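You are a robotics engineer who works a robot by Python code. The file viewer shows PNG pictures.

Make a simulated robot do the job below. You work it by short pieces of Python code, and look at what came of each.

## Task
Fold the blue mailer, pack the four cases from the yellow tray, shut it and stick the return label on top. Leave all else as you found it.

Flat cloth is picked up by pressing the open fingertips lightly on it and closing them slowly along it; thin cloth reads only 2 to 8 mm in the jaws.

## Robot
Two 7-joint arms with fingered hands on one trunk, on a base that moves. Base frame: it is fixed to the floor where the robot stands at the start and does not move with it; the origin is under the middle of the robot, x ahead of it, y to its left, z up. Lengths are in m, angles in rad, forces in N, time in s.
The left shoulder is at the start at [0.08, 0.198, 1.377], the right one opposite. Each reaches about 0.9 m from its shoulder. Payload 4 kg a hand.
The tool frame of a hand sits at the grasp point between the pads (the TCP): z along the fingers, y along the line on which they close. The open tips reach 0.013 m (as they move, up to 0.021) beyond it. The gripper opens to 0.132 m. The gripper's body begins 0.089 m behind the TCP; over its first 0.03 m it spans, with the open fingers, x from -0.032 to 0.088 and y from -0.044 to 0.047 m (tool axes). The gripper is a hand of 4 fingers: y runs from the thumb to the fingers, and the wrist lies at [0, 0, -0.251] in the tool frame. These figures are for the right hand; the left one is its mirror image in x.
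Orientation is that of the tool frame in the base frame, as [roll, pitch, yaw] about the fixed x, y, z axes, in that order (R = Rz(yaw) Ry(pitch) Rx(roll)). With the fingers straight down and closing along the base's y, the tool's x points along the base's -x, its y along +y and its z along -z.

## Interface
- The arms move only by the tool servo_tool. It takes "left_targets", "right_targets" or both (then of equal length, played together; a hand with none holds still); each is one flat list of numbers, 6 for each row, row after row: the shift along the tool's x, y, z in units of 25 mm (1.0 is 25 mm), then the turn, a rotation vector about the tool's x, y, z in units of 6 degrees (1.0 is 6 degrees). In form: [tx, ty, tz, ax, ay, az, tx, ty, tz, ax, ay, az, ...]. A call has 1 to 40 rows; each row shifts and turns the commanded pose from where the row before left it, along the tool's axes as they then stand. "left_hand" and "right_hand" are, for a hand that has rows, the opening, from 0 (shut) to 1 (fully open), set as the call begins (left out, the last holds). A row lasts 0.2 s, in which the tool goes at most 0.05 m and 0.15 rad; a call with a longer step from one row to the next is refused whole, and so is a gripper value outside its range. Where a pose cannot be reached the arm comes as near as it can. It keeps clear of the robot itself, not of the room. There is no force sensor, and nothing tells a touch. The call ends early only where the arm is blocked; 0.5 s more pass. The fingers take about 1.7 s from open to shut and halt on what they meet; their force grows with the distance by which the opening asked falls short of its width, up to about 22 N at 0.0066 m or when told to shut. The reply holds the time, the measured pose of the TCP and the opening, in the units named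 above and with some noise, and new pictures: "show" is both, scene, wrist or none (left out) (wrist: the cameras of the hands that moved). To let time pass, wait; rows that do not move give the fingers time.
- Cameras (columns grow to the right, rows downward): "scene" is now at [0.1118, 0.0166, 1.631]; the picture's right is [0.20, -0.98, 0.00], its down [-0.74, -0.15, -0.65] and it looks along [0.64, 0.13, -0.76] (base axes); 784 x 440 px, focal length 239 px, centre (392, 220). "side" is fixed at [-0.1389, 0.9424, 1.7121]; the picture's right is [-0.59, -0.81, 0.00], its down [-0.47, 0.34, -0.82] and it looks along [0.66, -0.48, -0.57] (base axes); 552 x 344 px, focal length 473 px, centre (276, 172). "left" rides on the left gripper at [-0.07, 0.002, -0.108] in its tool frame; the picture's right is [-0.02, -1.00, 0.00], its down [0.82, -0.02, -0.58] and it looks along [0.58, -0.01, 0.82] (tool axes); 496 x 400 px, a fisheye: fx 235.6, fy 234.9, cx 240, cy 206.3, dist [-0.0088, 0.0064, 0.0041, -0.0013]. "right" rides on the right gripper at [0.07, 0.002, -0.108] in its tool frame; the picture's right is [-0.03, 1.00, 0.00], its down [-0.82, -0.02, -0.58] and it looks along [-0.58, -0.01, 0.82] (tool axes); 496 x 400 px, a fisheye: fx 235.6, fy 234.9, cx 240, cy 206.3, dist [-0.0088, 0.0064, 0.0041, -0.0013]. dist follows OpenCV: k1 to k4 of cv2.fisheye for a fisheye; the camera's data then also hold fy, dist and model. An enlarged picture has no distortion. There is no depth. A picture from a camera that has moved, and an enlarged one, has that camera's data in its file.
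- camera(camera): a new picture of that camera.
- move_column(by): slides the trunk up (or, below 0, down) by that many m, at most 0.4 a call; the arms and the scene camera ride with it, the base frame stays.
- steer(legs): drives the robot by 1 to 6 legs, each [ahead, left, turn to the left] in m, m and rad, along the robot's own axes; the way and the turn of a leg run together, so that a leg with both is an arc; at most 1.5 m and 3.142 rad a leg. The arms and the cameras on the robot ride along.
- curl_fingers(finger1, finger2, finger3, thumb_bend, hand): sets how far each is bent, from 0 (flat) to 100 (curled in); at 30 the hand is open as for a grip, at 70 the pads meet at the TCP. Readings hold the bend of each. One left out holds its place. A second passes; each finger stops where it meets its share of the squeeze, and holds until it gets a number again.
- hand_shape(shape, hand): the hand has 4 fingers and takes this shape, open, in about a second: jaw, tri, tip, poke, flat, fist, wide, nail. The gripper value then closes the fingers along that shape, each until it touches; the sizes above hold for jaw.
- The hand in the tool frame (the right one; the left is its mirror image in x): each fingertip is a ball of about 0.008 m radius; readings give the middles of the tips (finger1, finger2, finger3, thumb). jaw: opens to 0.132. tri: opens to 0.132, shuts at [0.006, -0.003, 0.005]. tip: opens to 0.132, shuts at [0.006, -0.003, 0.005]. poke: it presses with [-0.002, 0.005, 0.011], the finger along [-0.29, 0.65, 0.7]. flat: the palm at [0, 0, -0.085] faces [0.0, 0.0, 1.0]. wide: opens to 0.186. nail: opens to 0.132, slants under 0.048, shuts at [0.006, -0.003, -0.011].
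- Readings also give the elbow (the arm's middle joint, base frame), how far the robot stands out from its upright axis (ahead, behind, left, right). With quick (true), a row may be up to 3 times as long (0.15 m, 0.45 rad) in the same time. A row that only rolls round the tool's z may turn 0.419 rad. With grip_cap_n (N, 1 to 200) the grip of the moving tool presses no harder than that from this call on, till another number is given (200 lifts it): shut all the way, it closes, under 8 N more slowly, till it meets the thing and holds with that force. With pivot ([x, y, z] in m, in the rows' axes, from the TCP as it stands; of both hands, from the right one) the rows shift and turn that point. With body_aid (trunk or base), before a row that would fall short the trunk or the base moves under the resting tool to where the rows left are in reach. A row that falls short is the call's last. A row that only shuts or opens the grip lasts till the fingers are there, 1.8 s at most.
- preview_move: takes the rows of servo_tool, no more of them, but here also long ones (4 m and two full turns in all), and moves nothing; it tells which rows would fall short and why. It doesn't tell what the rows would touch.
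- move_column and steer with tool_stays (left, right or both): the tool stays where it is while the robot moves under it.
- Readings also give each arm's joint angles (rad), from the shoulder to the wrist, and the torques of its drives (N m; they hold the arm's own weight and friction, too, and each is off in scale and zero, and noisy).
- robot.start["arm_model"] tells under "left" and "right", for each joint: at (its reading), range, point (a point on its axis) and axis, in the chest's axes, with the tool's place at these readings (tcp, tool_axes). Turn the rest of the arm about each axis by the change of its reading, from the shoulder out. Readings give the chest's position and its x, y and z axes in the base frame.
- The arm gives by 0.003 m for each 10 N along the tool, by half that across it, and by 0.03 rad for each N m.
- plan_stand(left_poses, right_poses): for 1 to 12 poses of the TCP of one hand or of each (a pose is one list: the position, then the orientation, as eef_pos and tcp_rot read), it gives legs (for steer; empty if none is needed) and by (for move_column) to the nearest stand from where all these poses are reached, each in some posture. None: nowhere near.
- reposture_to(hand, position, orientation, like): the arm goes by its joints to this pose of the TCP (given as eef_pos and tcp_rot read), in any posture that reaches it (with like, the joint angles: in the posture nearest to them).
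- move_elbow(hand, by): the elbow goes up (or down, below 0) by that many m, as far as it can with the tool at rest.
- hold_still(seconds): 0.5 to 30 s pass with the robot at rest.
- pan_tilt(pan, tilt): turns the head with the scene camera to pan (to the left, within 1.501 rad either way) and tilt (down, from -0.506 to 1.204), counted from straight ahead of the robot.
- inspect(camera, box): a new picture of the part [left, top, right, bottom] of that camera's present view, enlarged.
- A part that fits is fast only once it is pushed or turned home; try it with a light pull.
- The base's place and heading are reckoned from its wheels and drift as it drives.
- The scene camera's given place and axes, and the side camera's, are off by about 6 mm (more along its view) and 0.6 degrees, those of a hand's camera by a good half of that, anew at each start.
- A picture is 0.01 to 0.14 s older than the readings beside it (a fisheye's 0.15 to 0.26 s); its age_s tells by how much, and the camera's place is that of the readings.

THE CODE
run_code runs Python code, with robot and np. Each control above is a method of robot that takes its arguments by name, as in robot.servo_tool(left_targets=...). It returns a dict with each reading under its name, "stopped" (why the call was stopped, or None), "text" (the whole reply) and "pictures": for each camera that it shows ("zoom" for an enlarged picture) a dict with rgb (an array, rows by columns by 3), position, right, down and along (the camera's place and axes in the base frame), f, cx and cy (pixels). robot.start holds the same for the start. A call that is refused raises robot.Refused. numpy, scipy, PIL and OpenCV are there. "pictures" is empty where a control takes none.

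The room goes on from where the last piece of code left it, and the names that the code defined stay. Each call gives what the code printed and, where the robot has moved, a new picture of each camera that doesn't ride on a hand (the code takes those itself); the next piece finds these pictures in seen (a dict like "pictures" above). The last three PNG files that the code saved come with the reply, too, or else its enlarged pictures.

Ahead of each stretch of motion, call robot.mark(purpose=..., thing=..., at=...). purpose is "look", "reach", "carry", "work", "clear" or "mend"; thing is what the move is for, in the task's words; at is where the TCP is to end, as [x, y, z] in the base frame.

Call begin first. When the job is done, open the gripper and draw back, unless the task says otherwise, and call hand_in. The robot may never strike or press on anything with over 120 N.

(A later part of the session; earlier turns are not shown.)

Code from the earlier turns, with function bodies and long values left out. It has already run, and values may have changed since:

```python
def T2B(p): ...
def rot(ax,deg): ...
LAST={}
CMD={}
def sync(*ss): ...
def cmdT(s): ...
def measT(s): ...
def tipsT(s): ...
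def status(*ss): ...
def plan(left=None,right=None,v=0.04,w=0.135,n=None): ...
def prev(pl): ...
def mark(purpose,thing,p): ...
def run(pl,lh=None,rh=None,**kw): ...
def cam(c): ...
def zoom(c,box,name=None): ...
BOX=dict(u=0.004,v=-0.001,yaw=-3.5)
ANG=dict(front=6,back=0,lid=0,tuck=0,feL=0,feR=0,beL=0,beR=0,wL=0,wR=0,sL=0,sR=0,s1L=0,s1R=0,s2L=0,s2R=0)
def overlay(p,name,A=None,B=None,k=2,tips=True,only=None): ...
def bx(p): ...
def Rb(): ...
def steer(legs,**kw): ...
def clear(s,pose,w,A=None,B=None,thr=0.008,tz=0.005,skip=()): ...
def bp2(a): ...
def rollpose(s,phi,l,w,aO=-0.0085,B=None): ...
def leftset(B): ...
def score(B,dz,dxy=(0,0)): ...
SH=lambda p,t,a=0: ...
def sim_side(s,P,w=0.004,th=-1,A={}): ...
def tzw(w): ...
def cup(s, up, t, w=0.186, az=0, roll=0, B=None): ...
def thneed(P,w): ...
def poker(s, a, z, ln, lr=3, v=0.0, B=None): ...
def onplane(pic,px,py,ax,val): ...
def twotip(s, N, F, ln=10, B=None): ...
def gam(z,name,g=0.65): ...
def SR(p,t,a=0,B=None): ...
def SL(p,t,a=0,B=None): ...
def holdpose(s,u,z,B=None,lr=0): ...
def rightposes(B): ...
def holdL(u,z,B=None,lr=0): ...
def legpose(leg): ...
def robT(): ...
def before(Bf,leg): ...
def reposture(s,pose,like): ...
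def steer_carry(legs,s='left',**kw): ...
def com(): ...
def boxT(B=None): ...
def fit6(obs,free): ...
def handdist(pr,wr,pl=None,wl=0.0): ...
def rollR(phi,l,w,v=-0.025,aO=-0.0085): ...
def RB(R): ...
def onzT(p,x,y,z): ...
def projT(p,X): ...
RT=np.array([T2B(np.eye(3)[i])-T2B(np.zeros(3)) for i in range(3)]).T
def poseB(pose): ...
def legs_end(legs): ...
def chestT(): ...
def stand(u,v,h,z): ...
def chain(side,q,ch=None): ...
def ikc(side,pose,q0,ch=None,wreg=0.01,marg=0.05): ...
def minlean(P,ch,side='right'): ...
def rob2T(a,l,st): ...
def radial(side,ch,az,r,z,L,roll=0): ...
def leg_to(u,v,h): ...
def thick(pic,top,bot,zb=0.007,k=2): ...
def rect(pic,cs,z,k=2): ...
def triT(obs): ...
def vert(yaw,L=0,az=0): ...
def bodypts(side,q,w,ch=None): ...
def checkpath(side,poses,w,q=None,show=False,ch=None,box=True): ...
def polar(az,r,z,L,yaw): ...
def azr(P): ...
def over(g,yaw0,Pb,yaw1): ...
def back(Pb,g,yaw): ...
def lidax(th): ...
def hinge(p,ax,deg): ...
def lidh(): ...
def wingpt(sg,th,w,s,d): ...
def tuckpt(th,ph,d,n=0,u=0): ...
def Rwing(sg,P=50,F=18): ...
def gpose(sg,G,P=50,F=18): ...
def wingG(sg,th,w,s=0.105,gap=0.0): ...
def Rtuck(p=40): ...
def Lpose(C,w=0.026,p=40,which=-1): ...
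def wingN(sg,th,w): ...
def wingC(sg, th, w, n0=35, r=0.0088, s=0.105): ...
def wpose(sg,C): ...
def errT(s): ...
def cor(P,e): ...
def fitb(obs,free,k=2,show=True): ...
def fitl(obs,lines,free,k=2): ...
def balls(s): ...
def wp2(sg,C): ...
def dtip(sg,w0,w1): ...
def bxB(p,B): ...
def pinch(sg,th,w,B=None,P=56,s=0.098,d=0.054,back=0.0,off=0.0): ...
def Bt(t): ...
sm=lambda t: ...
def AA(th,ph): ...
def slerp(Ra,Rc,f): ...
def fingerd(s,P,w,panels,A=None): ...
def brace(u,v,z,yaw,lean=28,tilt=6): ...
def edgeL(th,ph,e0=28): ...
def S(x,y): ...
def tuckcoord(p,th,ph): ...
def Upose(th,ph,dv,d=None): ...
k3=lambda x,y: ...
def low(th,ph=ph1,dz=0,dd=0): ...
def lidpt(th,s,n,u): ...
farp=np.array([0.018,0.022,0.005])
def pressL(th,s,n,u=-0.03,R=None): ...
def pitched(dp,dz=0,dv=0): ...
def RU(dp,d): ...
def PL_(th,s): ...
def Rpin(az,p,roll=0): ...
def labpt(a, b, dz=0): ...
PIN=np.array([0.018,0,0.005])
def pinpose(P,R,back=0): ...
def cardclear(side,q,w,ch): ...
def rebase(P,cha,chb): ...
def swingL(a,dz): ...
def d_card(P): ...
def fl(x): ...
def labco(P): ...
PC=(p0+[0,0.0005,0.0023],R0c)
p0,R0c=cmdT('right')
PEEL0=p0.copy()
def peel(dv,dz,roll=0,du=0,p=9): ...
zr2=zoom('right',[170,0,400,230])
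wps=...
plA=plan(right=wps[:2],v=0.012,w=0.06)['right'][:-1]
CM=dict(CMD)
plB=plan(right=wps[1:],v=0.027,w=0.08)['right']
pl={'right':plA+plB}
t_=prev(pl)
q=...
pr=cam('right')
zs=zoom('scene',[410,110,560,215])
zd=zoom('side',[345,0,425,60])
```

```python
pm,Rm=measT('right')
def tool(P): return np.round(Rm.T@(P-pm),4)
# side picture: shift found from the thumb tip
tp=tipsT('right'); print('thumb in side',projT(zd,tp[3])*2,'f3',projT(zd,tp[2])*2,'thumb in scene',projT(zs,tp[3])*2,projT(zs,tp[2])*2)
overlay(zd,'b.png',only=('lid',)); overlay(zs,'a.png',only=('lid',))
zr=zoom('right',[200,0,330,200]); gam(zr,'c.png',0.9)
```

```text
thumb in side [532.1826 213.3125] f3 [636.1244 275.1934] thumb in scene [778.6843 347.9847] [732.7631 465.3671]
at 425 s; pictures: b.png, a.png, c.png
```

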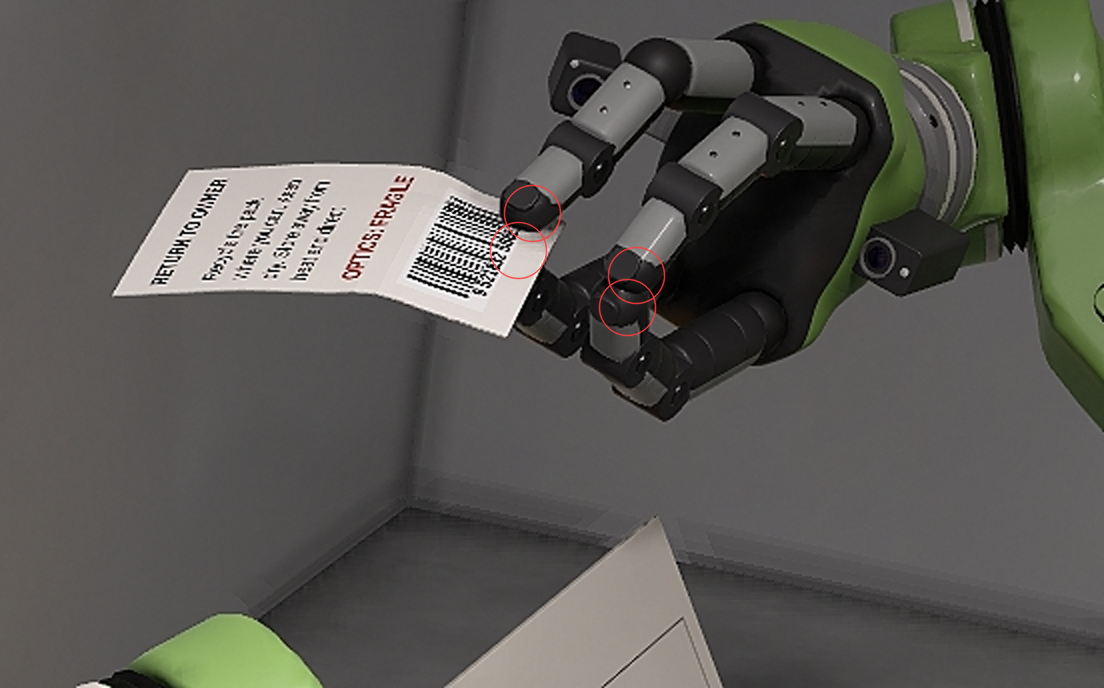

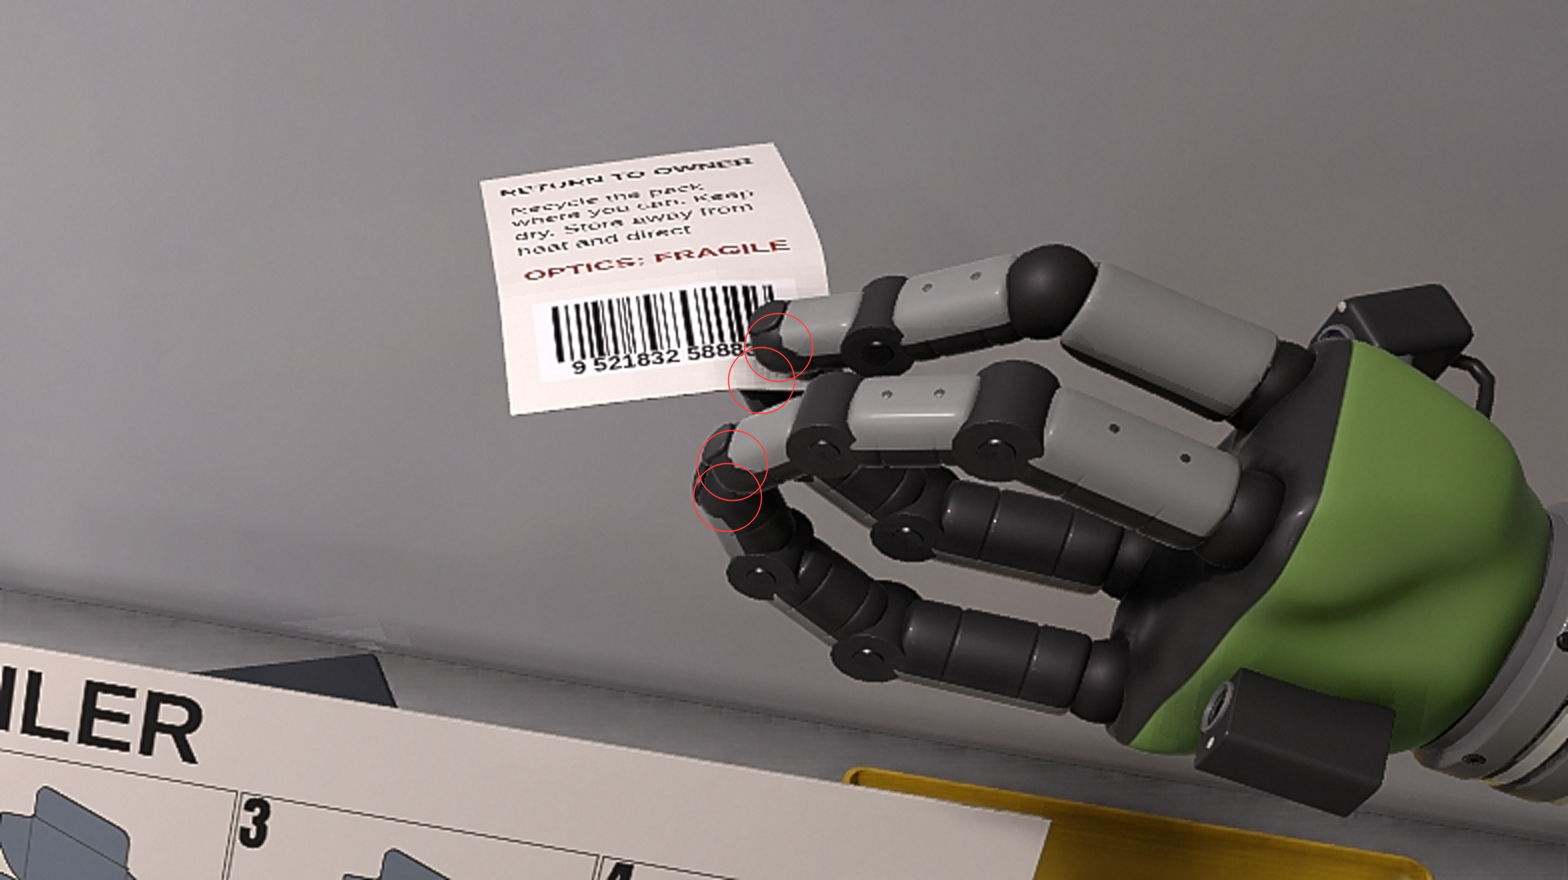

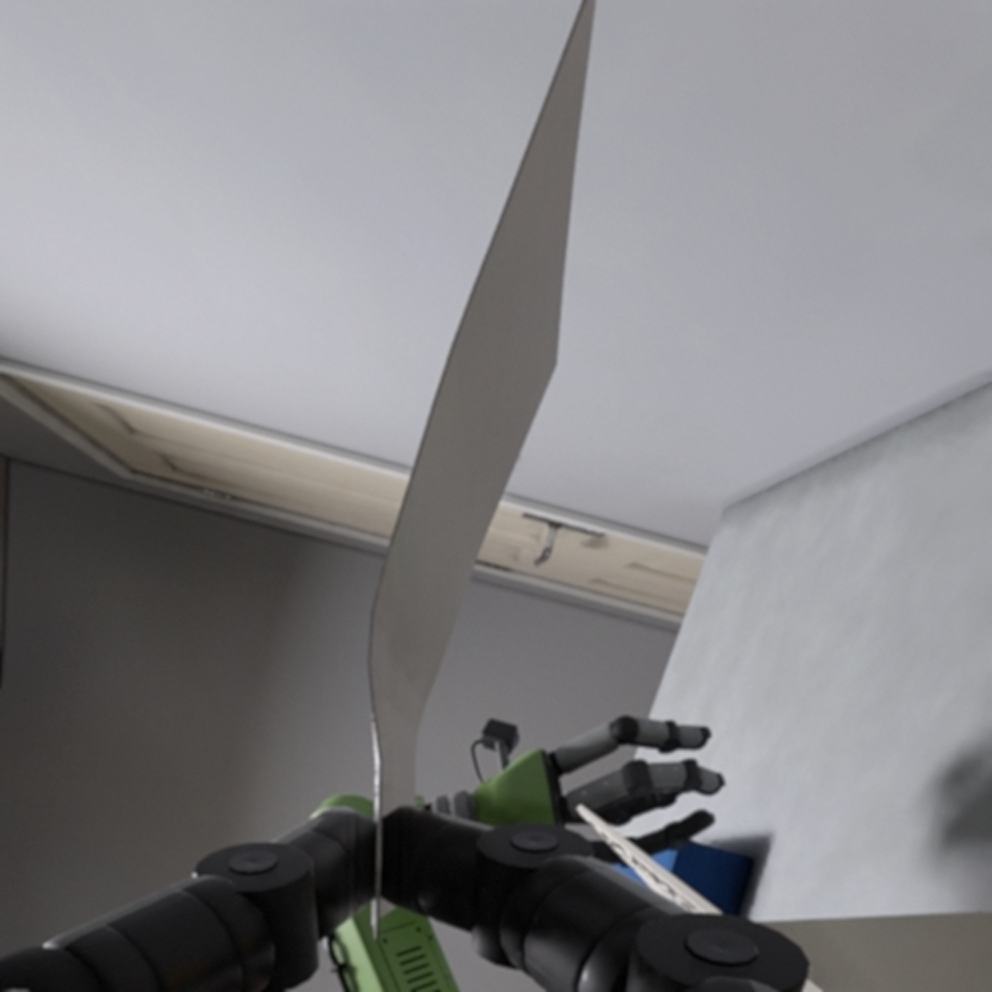

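```python
def t3(s,d,r=None):
    o=[(zs,s[0]/2,(s[1]+6)/2),(zd,(d[0]+4)/2,(d[1]+8)/2)]
    if r: o.append((zr,r[0]/2,r[1]/2))
    return triT(o)
C_={}
for nm,s,d,r_ in [('NL',(511,414),(507,336),None),('FL',(480,181),(113,295),(556,365)),('FR',(772,143),(188,170),None),('kL',(499,297),(376,293),None),('kR',(823,252),(425,167),(370,660))]:
    P,e=t3(s,d,r_); C_[nm]=P; print(nm,P,e,tool(P))
P,e=triT([(zd,(565+4)/2,(222+8)/2),(zr,377/2,938/2)]); C_['NR']=P; print('NR',P,e,tool(P))
for a,b in (('NL','NR'),('FL','FR'),('NL','kL'),('kL','FL'),('NR','kR'),('kR','FR')):
    d=C_[b]-C_[a]; print(a,b,round(np.linalg.norm(d),4),'slope',round(np.degrees(np.arcsin(d[2]/np.linalg.norm(d))),1),'az',round(np.degrees(np.arctan2(d[1],d[0])),1),np.round(Rm.T@d/np.linalg.norm(d),3))
print(tool(0.5*(tp[0]+tp[3])))
```

```text
NL [0.5835 0.0368 0.3696] [0.0006 0.0006] [-0.0145  0.008   0.0558]
FL [0.5654 0.1456 0.3676] [0.0015 0.0016 0.0012] [0.0852 0.0377 0.0926]
FR [0.6405 0.1604 0.3807] [0.001 0.001] [0.1166 0.0268 0.0224]
kL [0.576  0.0732 0.3774] [0.0009 0.0009] [0.0206 0.0098 0.0701]
kR [0.6482 0.0875 0.391 ] [0.0022 0.0031 0.0036] [ 0.0511 -0.0017  0.0028]
NR [0.6525 0.0481 0.3802] [0.0007 0.0007] [ 0.0118 -0.0013 -0.0092]
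NL NR 0.0707 slope 8.6 az 9.3 [ 0.372 -0.131 -0.919]
FL FR 0.0777 slope 9.7 az 11.1 [ 0.404 -0.141 -0.904]
NL kL 0.038 slope 11.9 az 101.6 [0.925 0.047 0.377]
kL FL 0.0738 slope -7.6 az 98.3 [0.874 0.378 0.304]
NR kR 0.0411 slope 15.2 az 96.2 [ 0.957 -0.011  0.29 ]
kR FR 0.074 slope -8.0 az 96.0 [0.884 0.384 0.265]
[ 0.0184 -0.      0.0046]
at 425 s; pictures: none, as the robot has not moved
```

```python
ga=np.radians(22.0)
eL=np.array([np.cos(ga),0,np.sin(ga)]); eW=np.array([np.sin(ga),0,-np.cos(ga)]); eN=np.cross(eW,eL)   # label axes in the tool: long, width (to the right), up
print(eN)
ML=np.stack([eW,eL,eN],1)
def Rlab(beta,gamma,yaw=0): return Rb()@rot([0,0,1],yaw)@rot([0,1,0],-gamma)@rot([1,0,0],-beta)@ML.T
def labpose(pb,beta,gamma,yaw=0):
    R=Rlab(beta,gamma,yaw); return (bx(pb)-R@PIN,R)
ZL=0.0755
for beta,gamma in [(20,0),(20,10),(30,0),(30,8),(30,15),(40,0),(40,8),(25,20)]:
    for h in np.arange(0.02,0.07,0.001):
        P=labpose([0.045,-0.035,ZL+h],beta,gamma)
        if not clear('right',P,0.0,thr=0.003): break
    print(beta,gamma,'min h',round(h,3),clear('right',P,0.0,thr=0.006),clear('right',P,0.016,thr=0.003),'tool z',np.round(P[1][:,2],2),'wrist',np.round(P[0]-0.251*P[1][:,2],3))
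Rp2=brace(0,0,0,0,20,18)[1]
PLp=(bx([0.012,0.04,ZL+0.008])-Rp2@farp,Rp2)
PRp=labpose([0.045,-0.035,ZL+0.04],32,8)
print(handdist(PRp,0.0,PLp,0.028))
for st in [(0.15,-0.66,98),(0.15,-0.72,98),(0.2,-0.70,100),(0.25,-0.66,105),(0.1,-0.72,95),(0.2,-0.76,100)]:
    ch=stand(*st,0.403)
    q2,e2,_=ikc('right',PRp,[0,-0.1,1.2,0.8,1.3,-1.6,2.4],ch,marg=0.0); q1,e1,_=ikc('left',PLp,[0,0.2,1.2,0.5,1.0,-2.0,2.5],ch,marg=0.0)
    print(st,'R',np.round(q2,2),round(e2*1000),'L',np.round(q1,2),round(e1*1000))
```

```text
[ 0. -1.  0.]
20 0 min h 0.042 {'lid': ('cam+f1', 4), 'sR': ('cam+f0', 4), 's2R': ('cam+f0', 4)} {'lid': ('cam+f1', -2), 'tuck': ('cam+f1', 1), 'sR': ('cam+f0', 1), 's2R': ('cam+f0', -1)} tool z [-0.99  0.1  -0.13] wrist [ 0.231 -0.162  0.164]
20 10 min h 0.033 {'lid': ('cam+f1', 3), 's2R': ('cam+f0', 4)} {'lid': ('cam+f1', -3), 'tuck': ('cam+f1', 0), 's2R': ('cam+f0', -1)} tool z [-0.95  0.11 -0.29] wrist [ 0.221 -0.164  0.194]
30 0 min h 0.036 {'lid': ('cam+f1', 4), 'sR': ('cam+f0', 5), 's2R': ('cam+f0', 4)} {'front': ('cam+f0', 2), 'lid': ('cam+f1', -1), 'tuck': ('cam+f1', 1), 'sR': ('cam+f0', 3), 's2R': ('cam+f0', 0)} tool z [-0.98  0.08 -0.19] wrist [ 0.229 -0.154  0.176]
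30 8 min h 0.029 {'lid': ('cam+f1', 3), 'tuck': ('cam+f1', 6), 's2R': ('cam+f0', 4)} {'front': ('cam+f1', 2), 'lid': ('cam+f1', -3), 'tuck': ('cam+f1', 0), 's2R': ('cam+f0', 0)} tool z [-0.95  0.09 -0.31] wrist [ 0.219 -0.156  0.2  ]
30 15 min h 0.025 {'lid': ('cam+f1', 3)} {'lid': ('cam+f2', -4), 'tuck': ('cam+f1', 1), 's2R': ('cam+f1', 2)} tool z [-0.9   0.1  -0.42] wrist [ 0.207 -0.16   0.223]
40 0 min h 0.029 {'front': ('cam+f0', 6), 'lid': ('cam+f1', 4), 'tuck': ('cam+f1', 6), 's2R': ('cam+f0', 4)} {'front': ('cam+f1', -1), 'lid': ('cam+f1', -2), 'tuck': ('cam+f1', 1), 's2R': ('cam+f0', 2)} tool z [-0.97  0.04 -0.24] wrist [ 0.226 -0.143  0.185]
40 8 min h 0.025 {'lid': ('cam+f1', 4)} {'front': ('cam+f1', 1), 'lid': ('cam+f1', -2), 'tuck': ('cam+f1', 2)} tool z [-0.93  0.05 -0.37] wrist [ 0.214 -0.146  0.212]
25 20 min h 0.025 {'lid': ('cam+f1', 4)} {'lid': ('cam+f2', -4), 'tuck': ('cam+f1', 3), 's2R': ('cam+f1', 2)} tool z [-0.88  0.12 -0.47] wrist [ 0.2   -0.166  0.232]
(32, 'cam-f1', 'far-f0')
(0.15, -0.66, 98) R [-0.14 -0.3   1.31  0.78  1.61 -1.56  2.84] 0 L [-0.01  0.11  1.28  0.61  0.94 -1.98  2.48] 0
(0.15, -0.72, 98) R [-0.11 -0.    1.15  0.59  1.64 -1.57  2.79] 0 L [-0.03  0.44  1.01  0.46  0.87 -1.86  2.41] 0
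(0.2, -0.7, 100) R [-0.19 -0.06  1.17  0.64  1.56 -1.45  2.8 ] 0 L [ 0.03  0.41  1.04  0.47  0.93 -1.91  2.35] 0
(0.25, -0.66, 105) R [-0.23 -0.23  1.26  0.76  1.45 -1.33  2.85] 0 L [ 0.04  0.35  1.09  0.49  0.99 -1.97  2.3 ] 0
(0.1, -0.72, 95) R [-0.07 -0.    1.16  0.57  1.71 -1.68  2.79] 0 L [-0.06  0.36  1.08  0.5   0.84 -1.86  2.49] 0
(0.2, -0.76, 100) R [-0.14  0.26  0.95  0.48  1.59 -1.46  2.72] 0 L [ 0.01  0.79  0.65  0.35  0.84 -1.74  2.25] 0
at 425 s; pictures: none, as the robot has not moved
```

```python
STD2=(0.17,-0.715,98.0)
(a0,b0_),h0=robT(); q1=LAST['left_joint angles']; q2=LAST['right_joint angles']; zc_=chestT()[0][2]
for f in np.linspace(0,1,9):
    ch=stand(a0+(STD2[0]-a0)*f,b0_+(STD2[1]-b0_)*f,h0+(STD2[2]-h0)*f,zc_)
    _,_,p,R=chain('left',q1,ch)
    print(round(f,2),cardclear('right',q2,0.0,ch),cardclear('left',q1,0.03,ch),np.round(p,2),clear('left',(p,R),0.028,thr=0.05))
lg=leg_to(*STD2); print(lg)
mark('carry','return label',bx([0.045,-0.035,0.11]))
r=steer([lg]); sync('left','right'); status()
z2=zoom('scene',[330,180,440,260]); gam(z2,'a.png',0.6); overlay(z2,'b.png',only=('lid','front','back'))
zd=zoom('side',[295,85,365,140]); gam(zd,'c.png',0.8)
```

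```text
0.0 ('hand 60 body', 'arm 126 fore', 'table 164 l2') ('hand 66 far-f1', 'arm 158 fore', 'table 179 l2') [0.2  0.05 0.17] {}
0.12 ('hand 66 cam+f0', 'arm 99 fore', 'table 173 l3') ('hand 125 far-f1', 'arm 214 fore', 'table 200 l3') [0.14 0.02 0.17] {}
0.25 ('hand 78 cam+f0', 'arm 92 fore', 'table 182 l3') ('hand 185 far-f1', 'arm 265 l3', 'table 206 l3') [ 0.08 -0.01  0.17] {}
0.38 ('hand 94 cam+f0', 'arm 107 fore', 'table 186 l3') ('hand 247 far-f1', 'arm 319 l3', 'table 240 fore') [ 0.02 -0.04  0.17] {}
0.5 ('hand 114 cam+f0', 'arm 127 fore', 'table 190 l3') ('hand 310 far-f1', 'arm 375 l3', 'table 264 fore') [-0.04 -0.07  0.17] {}
0.62 ('hand 129 camera', 'arm 148 fore', 'table 217 fore') ('hand 373 far-f1', 'arm 432 l3', 'table 274 wrist') [-0.09 -0.11  0.17] {}
0.75 ('hand 145 camera', 'arm 169 fore', 'table 239 fore') ('hand 436 far-f1', 'arm 490 l3', 'table 274 wrist') [-0.15 -0.14  0.17] {}
0.88 ('hand 164 camera', 'arm 190 fore', 'table 239 fore') ('hand 500 far-f1', 'arm 547 l2', 'table 274 wrist') [-0.21 -0.17  0.17] {}
1.0 ('hand 185 camera', 'arm 211 fore', 'table 261 fore') ('hand 564 far-f1', 'arm 603 l2', 'table 9000 ') [-0.27 -0.2   0.17] {}
[-0.17779906121955305, 0.4374958376834861, 0.09287212933832728]
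robot [ 0.1799 -0.7072] 7.8927348902112335 None
t 428.3 stopped None
left p [-0.2599 -0.1891  0.1674] err mm [0. 0. 0.] rot err deg [0. 0. 0.] w 0.0281 wide [62.0, 61.0, 61.0, 61.0]
  q [0.476, -0.101, 1.532, 0.754, 1.133, -2.26, 2.74] tq [-0.4, 6.67, 10.99, 6.17, 0.37, 0.36, -0.16]
  tips [[-0.2875, -0.1903, 0.1601], [-0.2606, -0.2121, 0.1492], [-0.231, -0.1827, 0.167], [-0.2597, -0.1608, 0.1759]]
right p [ 0.1848 -0.1703  0.3776] err mm [0. 0. 0.] rot err deg [0. 0. 0.] w 0.0 jaw [71.0, 71.0, 72.0, 70.0]
  q [0.314, -0.225, 1.55, 0.799, 2.325, -1.97, 2.531] tq [-0.64, 11.87, 11.28, 7.11, 0.87, 0.97, -0.07]
  tips [[0.1816, -0.1511, 0.3772], [0.1798, -0.1871, 0.3684], [0.1786, -0.1889, 0.3782], [0.1826, -0.1532, 0.3877]]
at 428 s; pictures: scene, side, a.png, b.png, c.png
```

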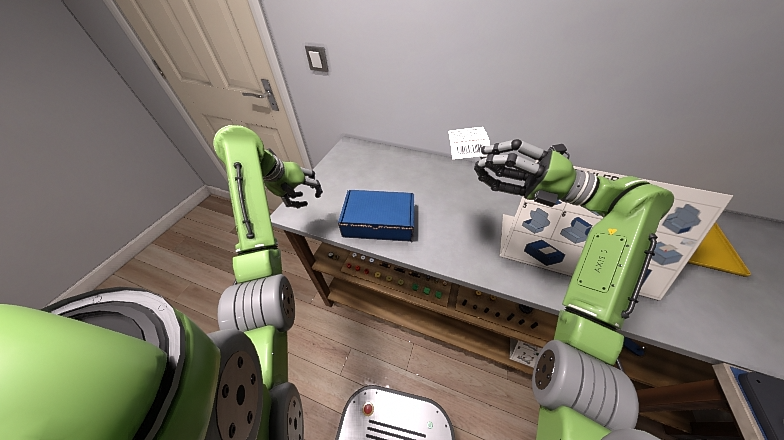

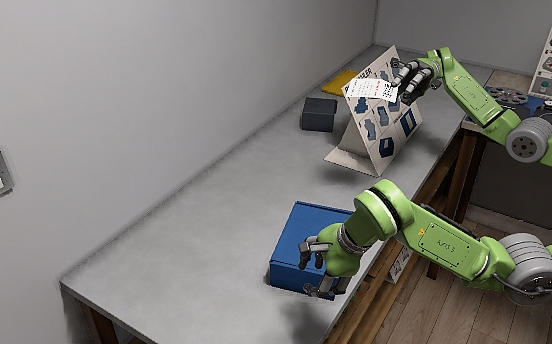

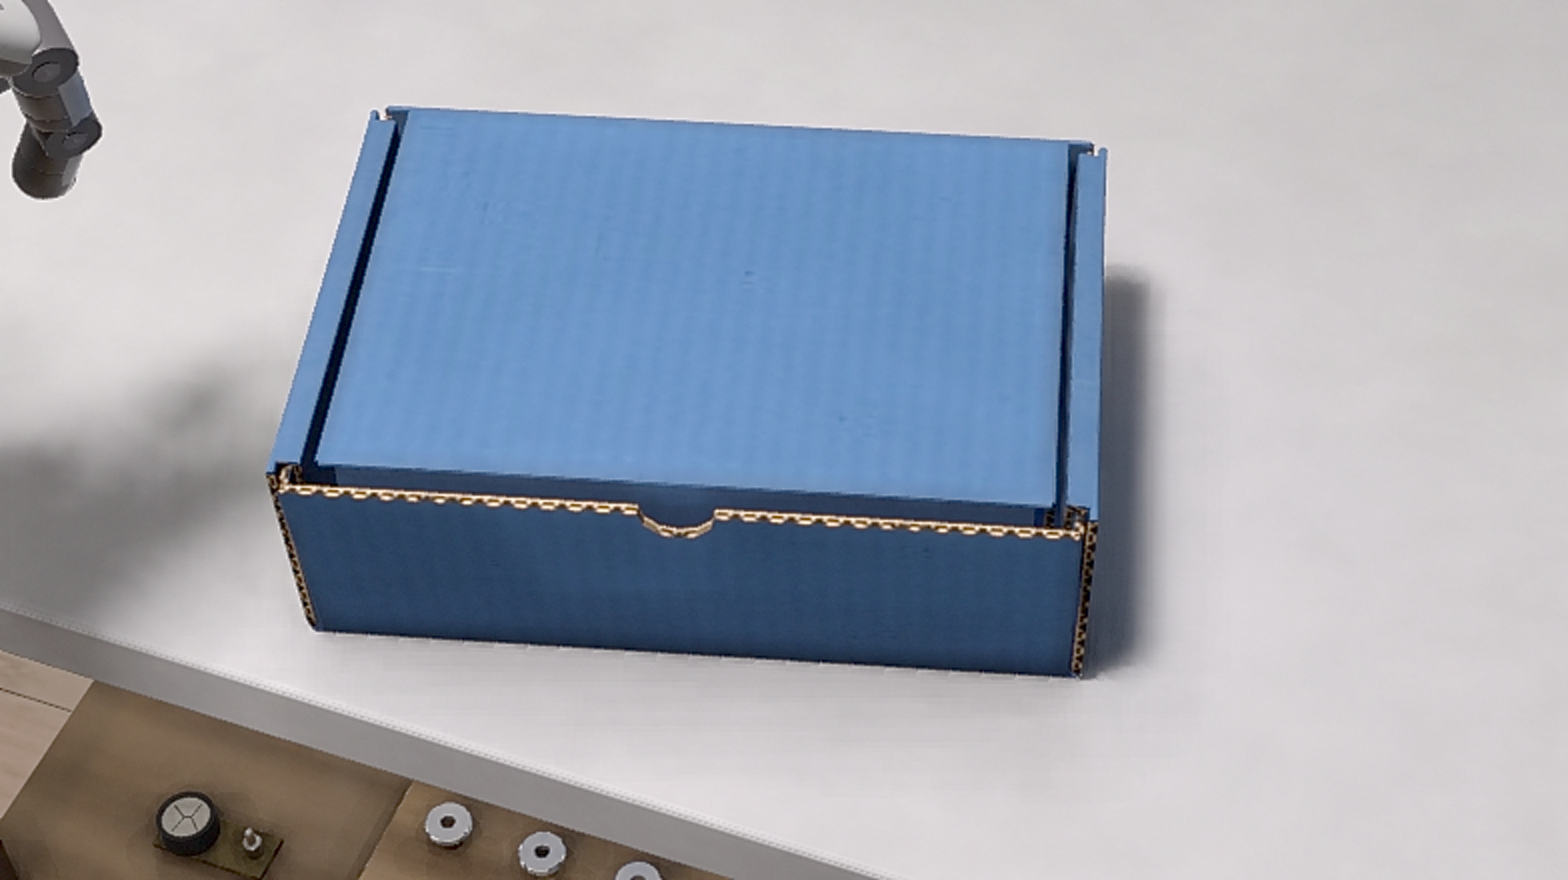

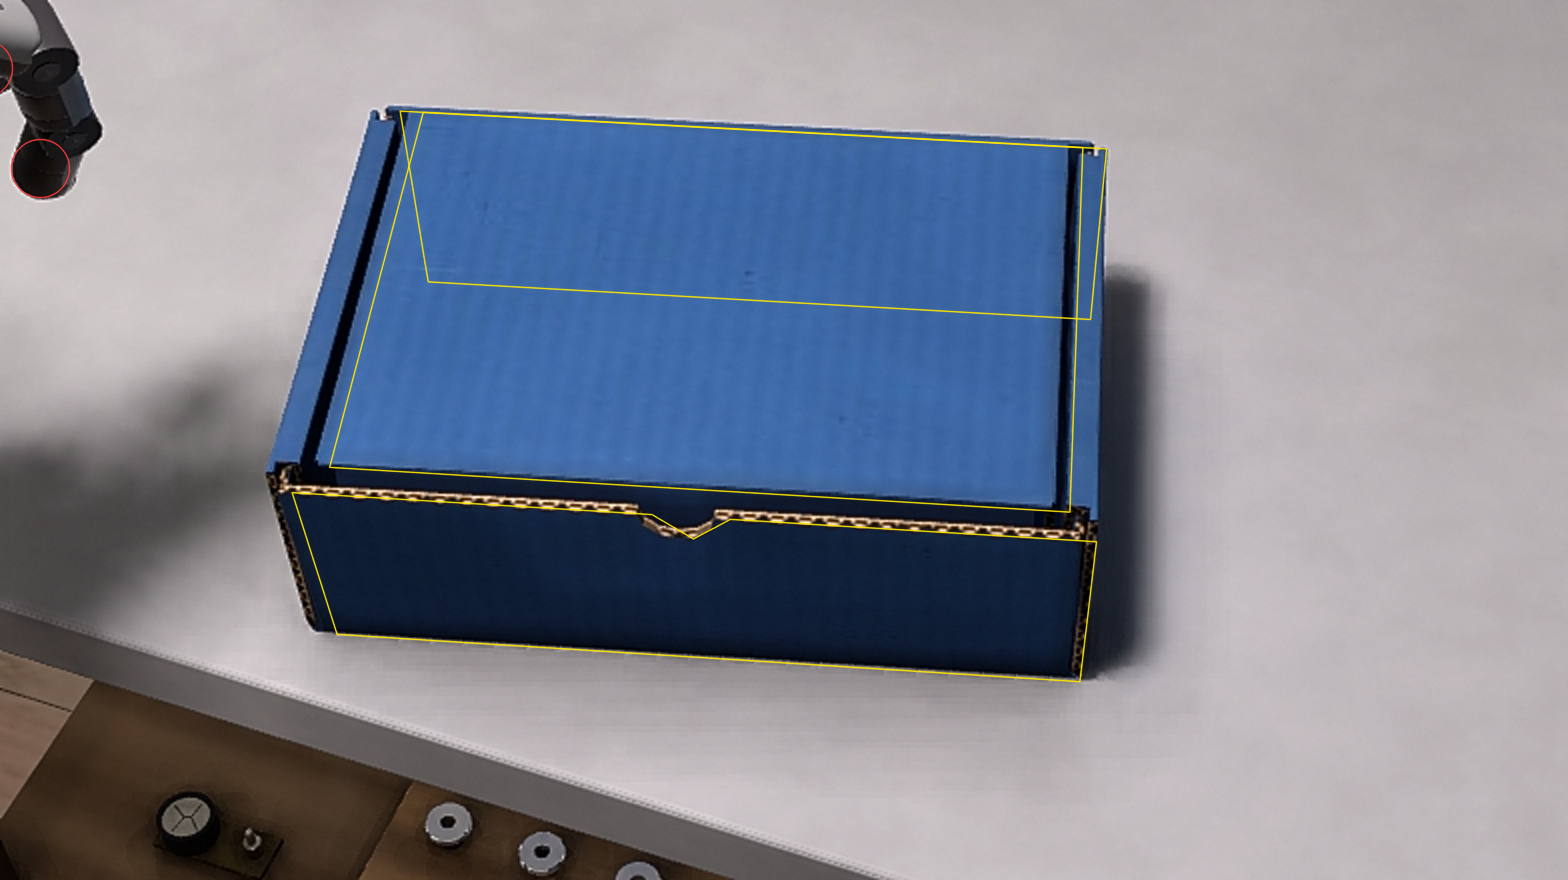

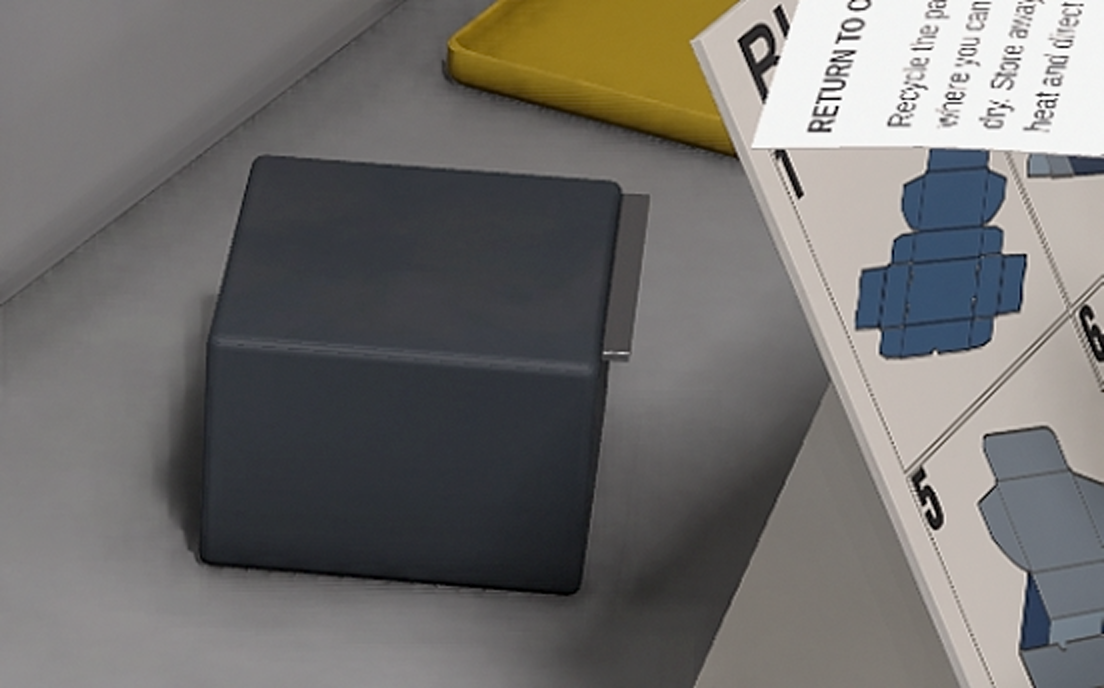

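```python
o2=np.array([4,0])
obs=[(z2,x-o2[0],y-o2[1],pn,X,Y) for x,y,pn,X,Y in [(315,462,'lid',-0.1055,0.297),(1056,505,'lid',0.1055,0.297),(280,488,'front',-0.113,-0.1505),(1082,535,'front',0.113,-0.1505),(387,107,'back',-0.113,0.151),(1093,143,'back',0.113,0.151),(320,630,'front',-0.113,-0.075),(1070,676,'front',0.113,-0.075)]]
A1,B1=fitb(obs,['u','v','yaw','lid','front','back']); print(180-A1['back']-A1['lid']); BOX.update(B1); ANG.update(A1)
print('lid mid',lidpt(180-ANG['back']-ANG['lid'],0.073,0.0015,0))
ZL=0.0755
PH=labpose([0.0445,-0.025,ZL+0.08],15,2)
pR,RR=cmdT('right')
wR=[(pR+0.4*(PH[0]-pR)+[-0.01,0.005,0.025],slerp(RR,PH[1],0.35)),(pR+0.78*(PH[0]-pR)+[-0.012,0.005,0.02],slerp(RR,PH[1],0.8)),(PH[0]+[0.003,0,0.018],slerp(RR,PH[1],0.97)),PH]
Rp2=brace(0,0,0,0,20,18)[1]
PLh=(bx([-0.085,0.04,ZL+0.055])-Rp2@farp,Rp2)
pl=plan(left=[PLh],right=wR,v=0.025,w=0.08); t_=prev(pl); print(len(pl['right']),t_[:30])
q1=LAST['left_joint angles']; q2=LAST['right_joint angles']; ok=True
for Pl_,Pr_ in zip(pl['left'],pl['right']):
    q1,e1,_=ikc('left',Pl_,q1,None,marg=0.0); q2,e2,_=ikc('right',Pr_,q2,None,marg=0.0)
    c_=clear('right',Pr_,0.0,thr=0.02); c2=clear('left',Pl_,0.028,thr=0.02); ok&=(not c_) and (not c2) and e1<0.001 and e2<0.001
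    print(np.round(Pr_[0],3),np.round(q2,2),np.round(q1,2),cardclear('right',q2,0,None)[:2],handdist(Pr_,0.0,Pl_,0.028)[0],c_,c2)
assert ok and t_.startswith('every')
mark('carry','return label',labpose([0.0445,-0.035,ZL+0.034],30,8)[0])
r=run(pl); status()
z2=zoom('scene',[330,165,450,255]); gam(z2,'a.png',0.7)
zd=zoom('side',[260,165,390,305]); gam(zd,'b.png',0.7)
pr=cam('right'); gam(pr,'c.png')
```

```text
{'u': -0.0773, 'v': -0.0965, 'yaw': 14.9928, 'lid': 93.459, 'front': 85.5266, 'back': 87.9508} res mm [ 0.3 -0.  -0.2 -0.1 -0.4 -0.  -0.1 -0.1  0.   0.1 -0.2  0.1  1.4  0.3 -1.   0.1]
-1.4097790039343607
lid mid [0.     0.0047 0.0757]
14 every row is in reach
left fin
[ 0.174 -0.168  0.371] [ 0.29 -0.22  1.54  0.79  2.29 -1.94  2.52] [ 0.46 -0.07  1.51  0.74  1.13 -2.25  2.73] ('hand 168 camera', 'arm 195 fore') 381 {} {}
[ 0.155 -0.163  0.359] [ 0.24 -0.23  1.53  0.79  2.22 -1.89  2.5 ] [ 0.44 -0.04  1.49  0.72  1.13 -2.25  2.71] ('hand 161 camera', 'arm 187 fore') 353 {} {}
[ 0.135 -0.158  0.346] [ 0.19 -0.24  1.52  0.78  2.16 -1.84  2.49] [ 0.42 -0.01  1.46  0.71  1.13 -2.24  2.68] ('hand 157 camera', 'arm 180 fore') 326 {} {}
[ 0.115 -0.154  0.334] [ 0.14 -0.23  1.5   0.77  2.1  -1.78  2.48] [ 0.4   0.03  1.43  0.69  1.13 -2.23  2.66] ('hand 156 camera', 'arm 173 fore') 298 {} {}
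[ 0.096 -0.149  0.322] [ 0.1  -0.22  1.49  0.76  2.04 -1.73  2.47] [ 0.38  0.07  1.4   0.67  1.13 -2.23  2.64] ('hand 155 wrist', 'arm 165 fore') 270 {} {}
[ 0.079 -0.146  0.307] [ 0.06 -0.22  1.47  0.74  1.99 -1.69  2.46] [ 0.36  0.1   1.37  0.66  1.13 -2.22  2.61] ('hand 147 wrist', 'arm 157 fore') 242 {} {}
[ 0.063 -0.142  0.29 ] [ 0.02 -0.21  1.45  0.72  1.95 -1.64  2.46] [ 0.34  0.15  1.34  0.64  1.13 -2.21  2.58] ('hand 139 wrist', 'arm 149 fore') 216 {} {}
[ 0.047 -0.139  0.273] [-0.02 -0.19  1.42  0.7   1.91 -1.6   2.46] [ 0.32  0.19  1.31  0.62  1.12 -2.2   2.56] ('hand 132 wrist', 'arm 142 fore') 190 {} {}
[ 0.03  -0.136  0.256] [-0.05 -0.17  1.39  0.67  1.87 -1.55  2.46] [ 0.3   0.23  1.27  0.6   1.12 -2.19  2.53] ('hand 126 wrist', 'arm 136 fore') 165 {} {}
[ 0.014 -0.133  0.24 ] [-0.09 -0.14  1.36  0.64  1.83 -1.51  2.46] [ 0.28  0.27  1.23  0.58  1.12 -2.18  2.5 ] ('hand 122 wrist', 'arm 132 fore') 139 {} {}
[ 0.    -0.13   0.221] [-0.12 -0.12  1.32  0.61  1.8  -1.47  2.45] [ 0.27  0.32  1.19  0.56  1.12 -2.17  2.46] ('hand 118 wrist', 'arm 128 fore') 117 {} {}
[-0.013 -0.128  0.201] [-0.14 -0.09  1.28  0.58  1.78 -1.43  2.43] [ 0.25  0.37  1.14  0.54  1.11 -2.16  2.43] ('hand 115 wrist', 'arm 125 fore') 96 {} {}
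[-0.023 -0.127  0.181] [-0.16 -0.06  1.24  0.55  1.77 -1.4   2.41] [ 0.23  0.42  1.1   0.53  1.11 -2.15  2.4 ] ('hand 112 wrist', 'arm 122 fore') 82 {} {}
[-0.025 -0.127  0.168] [-0.17 -0.06  1.21  0.54  1.77 -1.39  2.39] [ 0.22  0.45  1.07  0.51  1.11 -2.14  2.38] ('hand 108 wrist', 'arm 118 fore') 79 {} {}
t 431.5 stopped None
left p [-0.1582 -0.0611  0.1548] err mm [-1.  -0.7 -0.9] rot err deg [-0.1  0.1 -0.1] w 0.0281 wide [62.0, 61.0, 61.0, 61.0]
  q [0.225, 0.424, 1.119, 0.485, 1.101, -2.131, 2.367] tq [0.29, 10.16, 11.36, 6.49, 0.64, 0.24, -0.2]
  tips [[-0.1831, -0.0484, 0.1485], [-0.1709, -0.0806, 0.137], [-0.1299, -0.0697, 0.1533], [-0.1438, -0.0366, 0.1629]]
right p [-0.025  -0.1279  0.168 ] err mm [ 0.3 -0.9 -0.2] rot err deg [0.2 0.1 0.2] w 0.0 jaw [71.0, 71.0, 72.0, 70.0]
  q [-0.168, -0.07, 1.22, 0.555, 1.773, -1.395, 2.391] tq [-0.24, 13.22, 12.62, 8.77, 0.84, 0.65, 0.01]
  tips [[-0.0268, -0.1112, 0.1582], [-0.03, -0.147, 0.167], [-0.0327, -0.144, 0.1762], [-0.0273, -0.1081, 0.1685]]
at 431 s; pictures: scene, side, a.png, b.png, c.png
```

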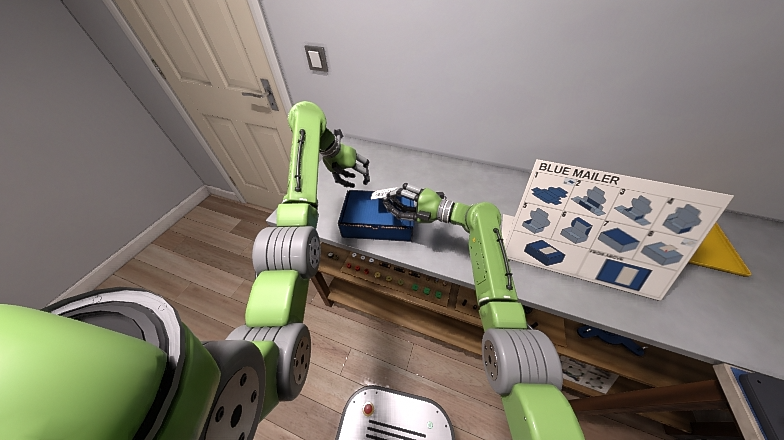

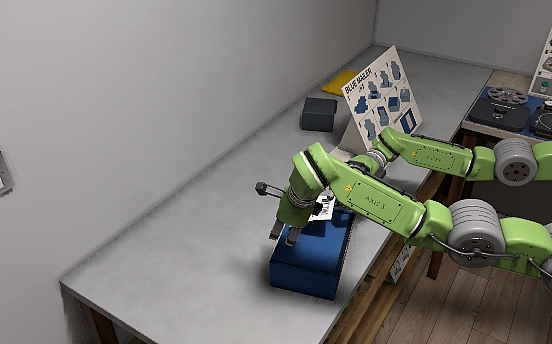

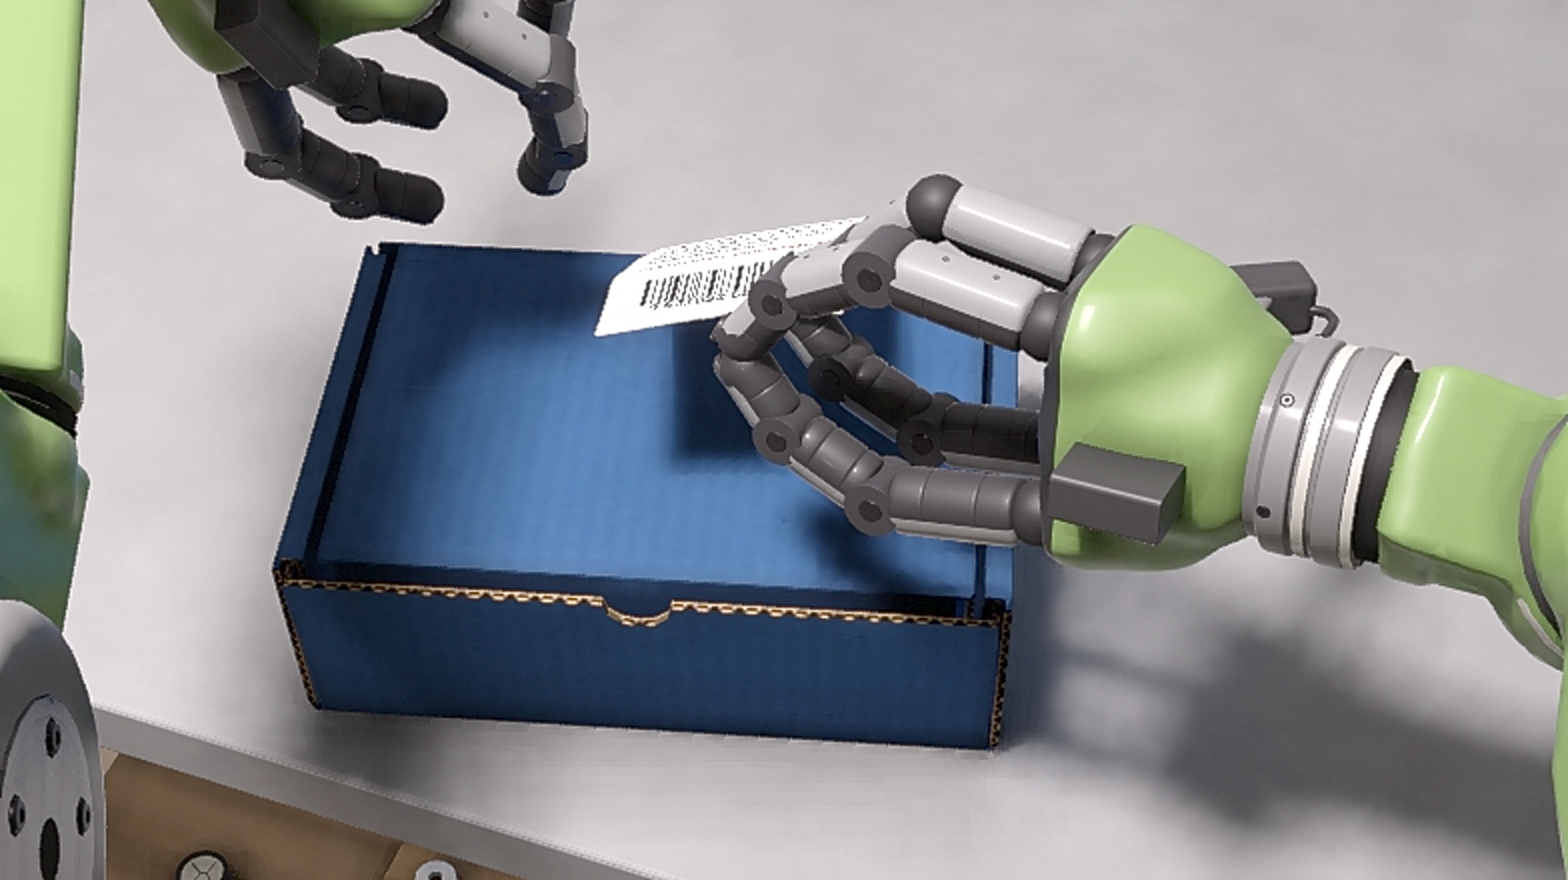

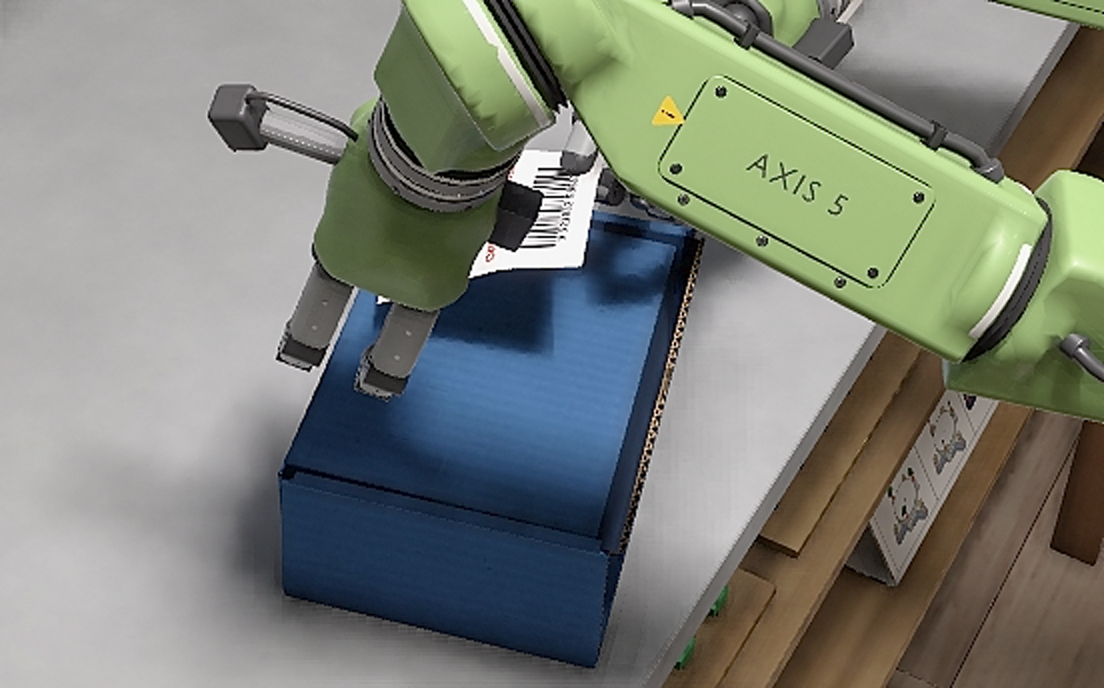

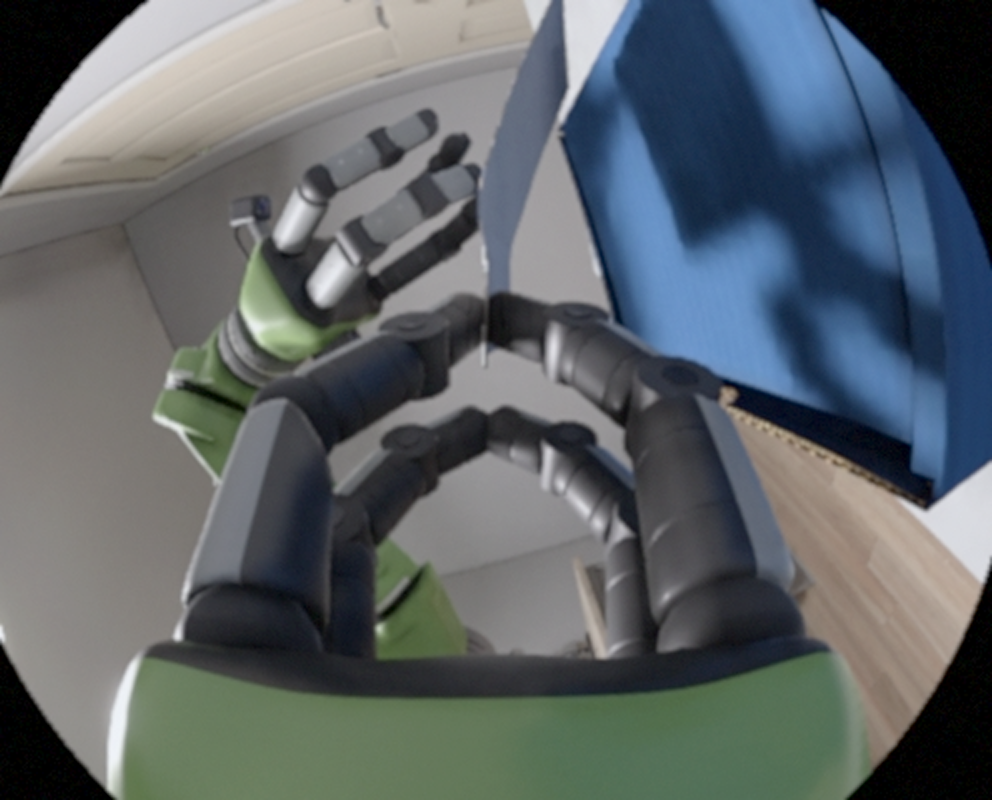

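```python
pl_=cam('left'); overlay(pl_,'a.png',only=('lid',))
zl=zoom('left',[220,150,420,330]); gam(zl,'b.png',0.8)
zr=zoom('right',[225,0,345,130]); gam(zr,'c.png',0.8)
```

```text
at 431 s; pictures: a.png, b.png, c.png
```

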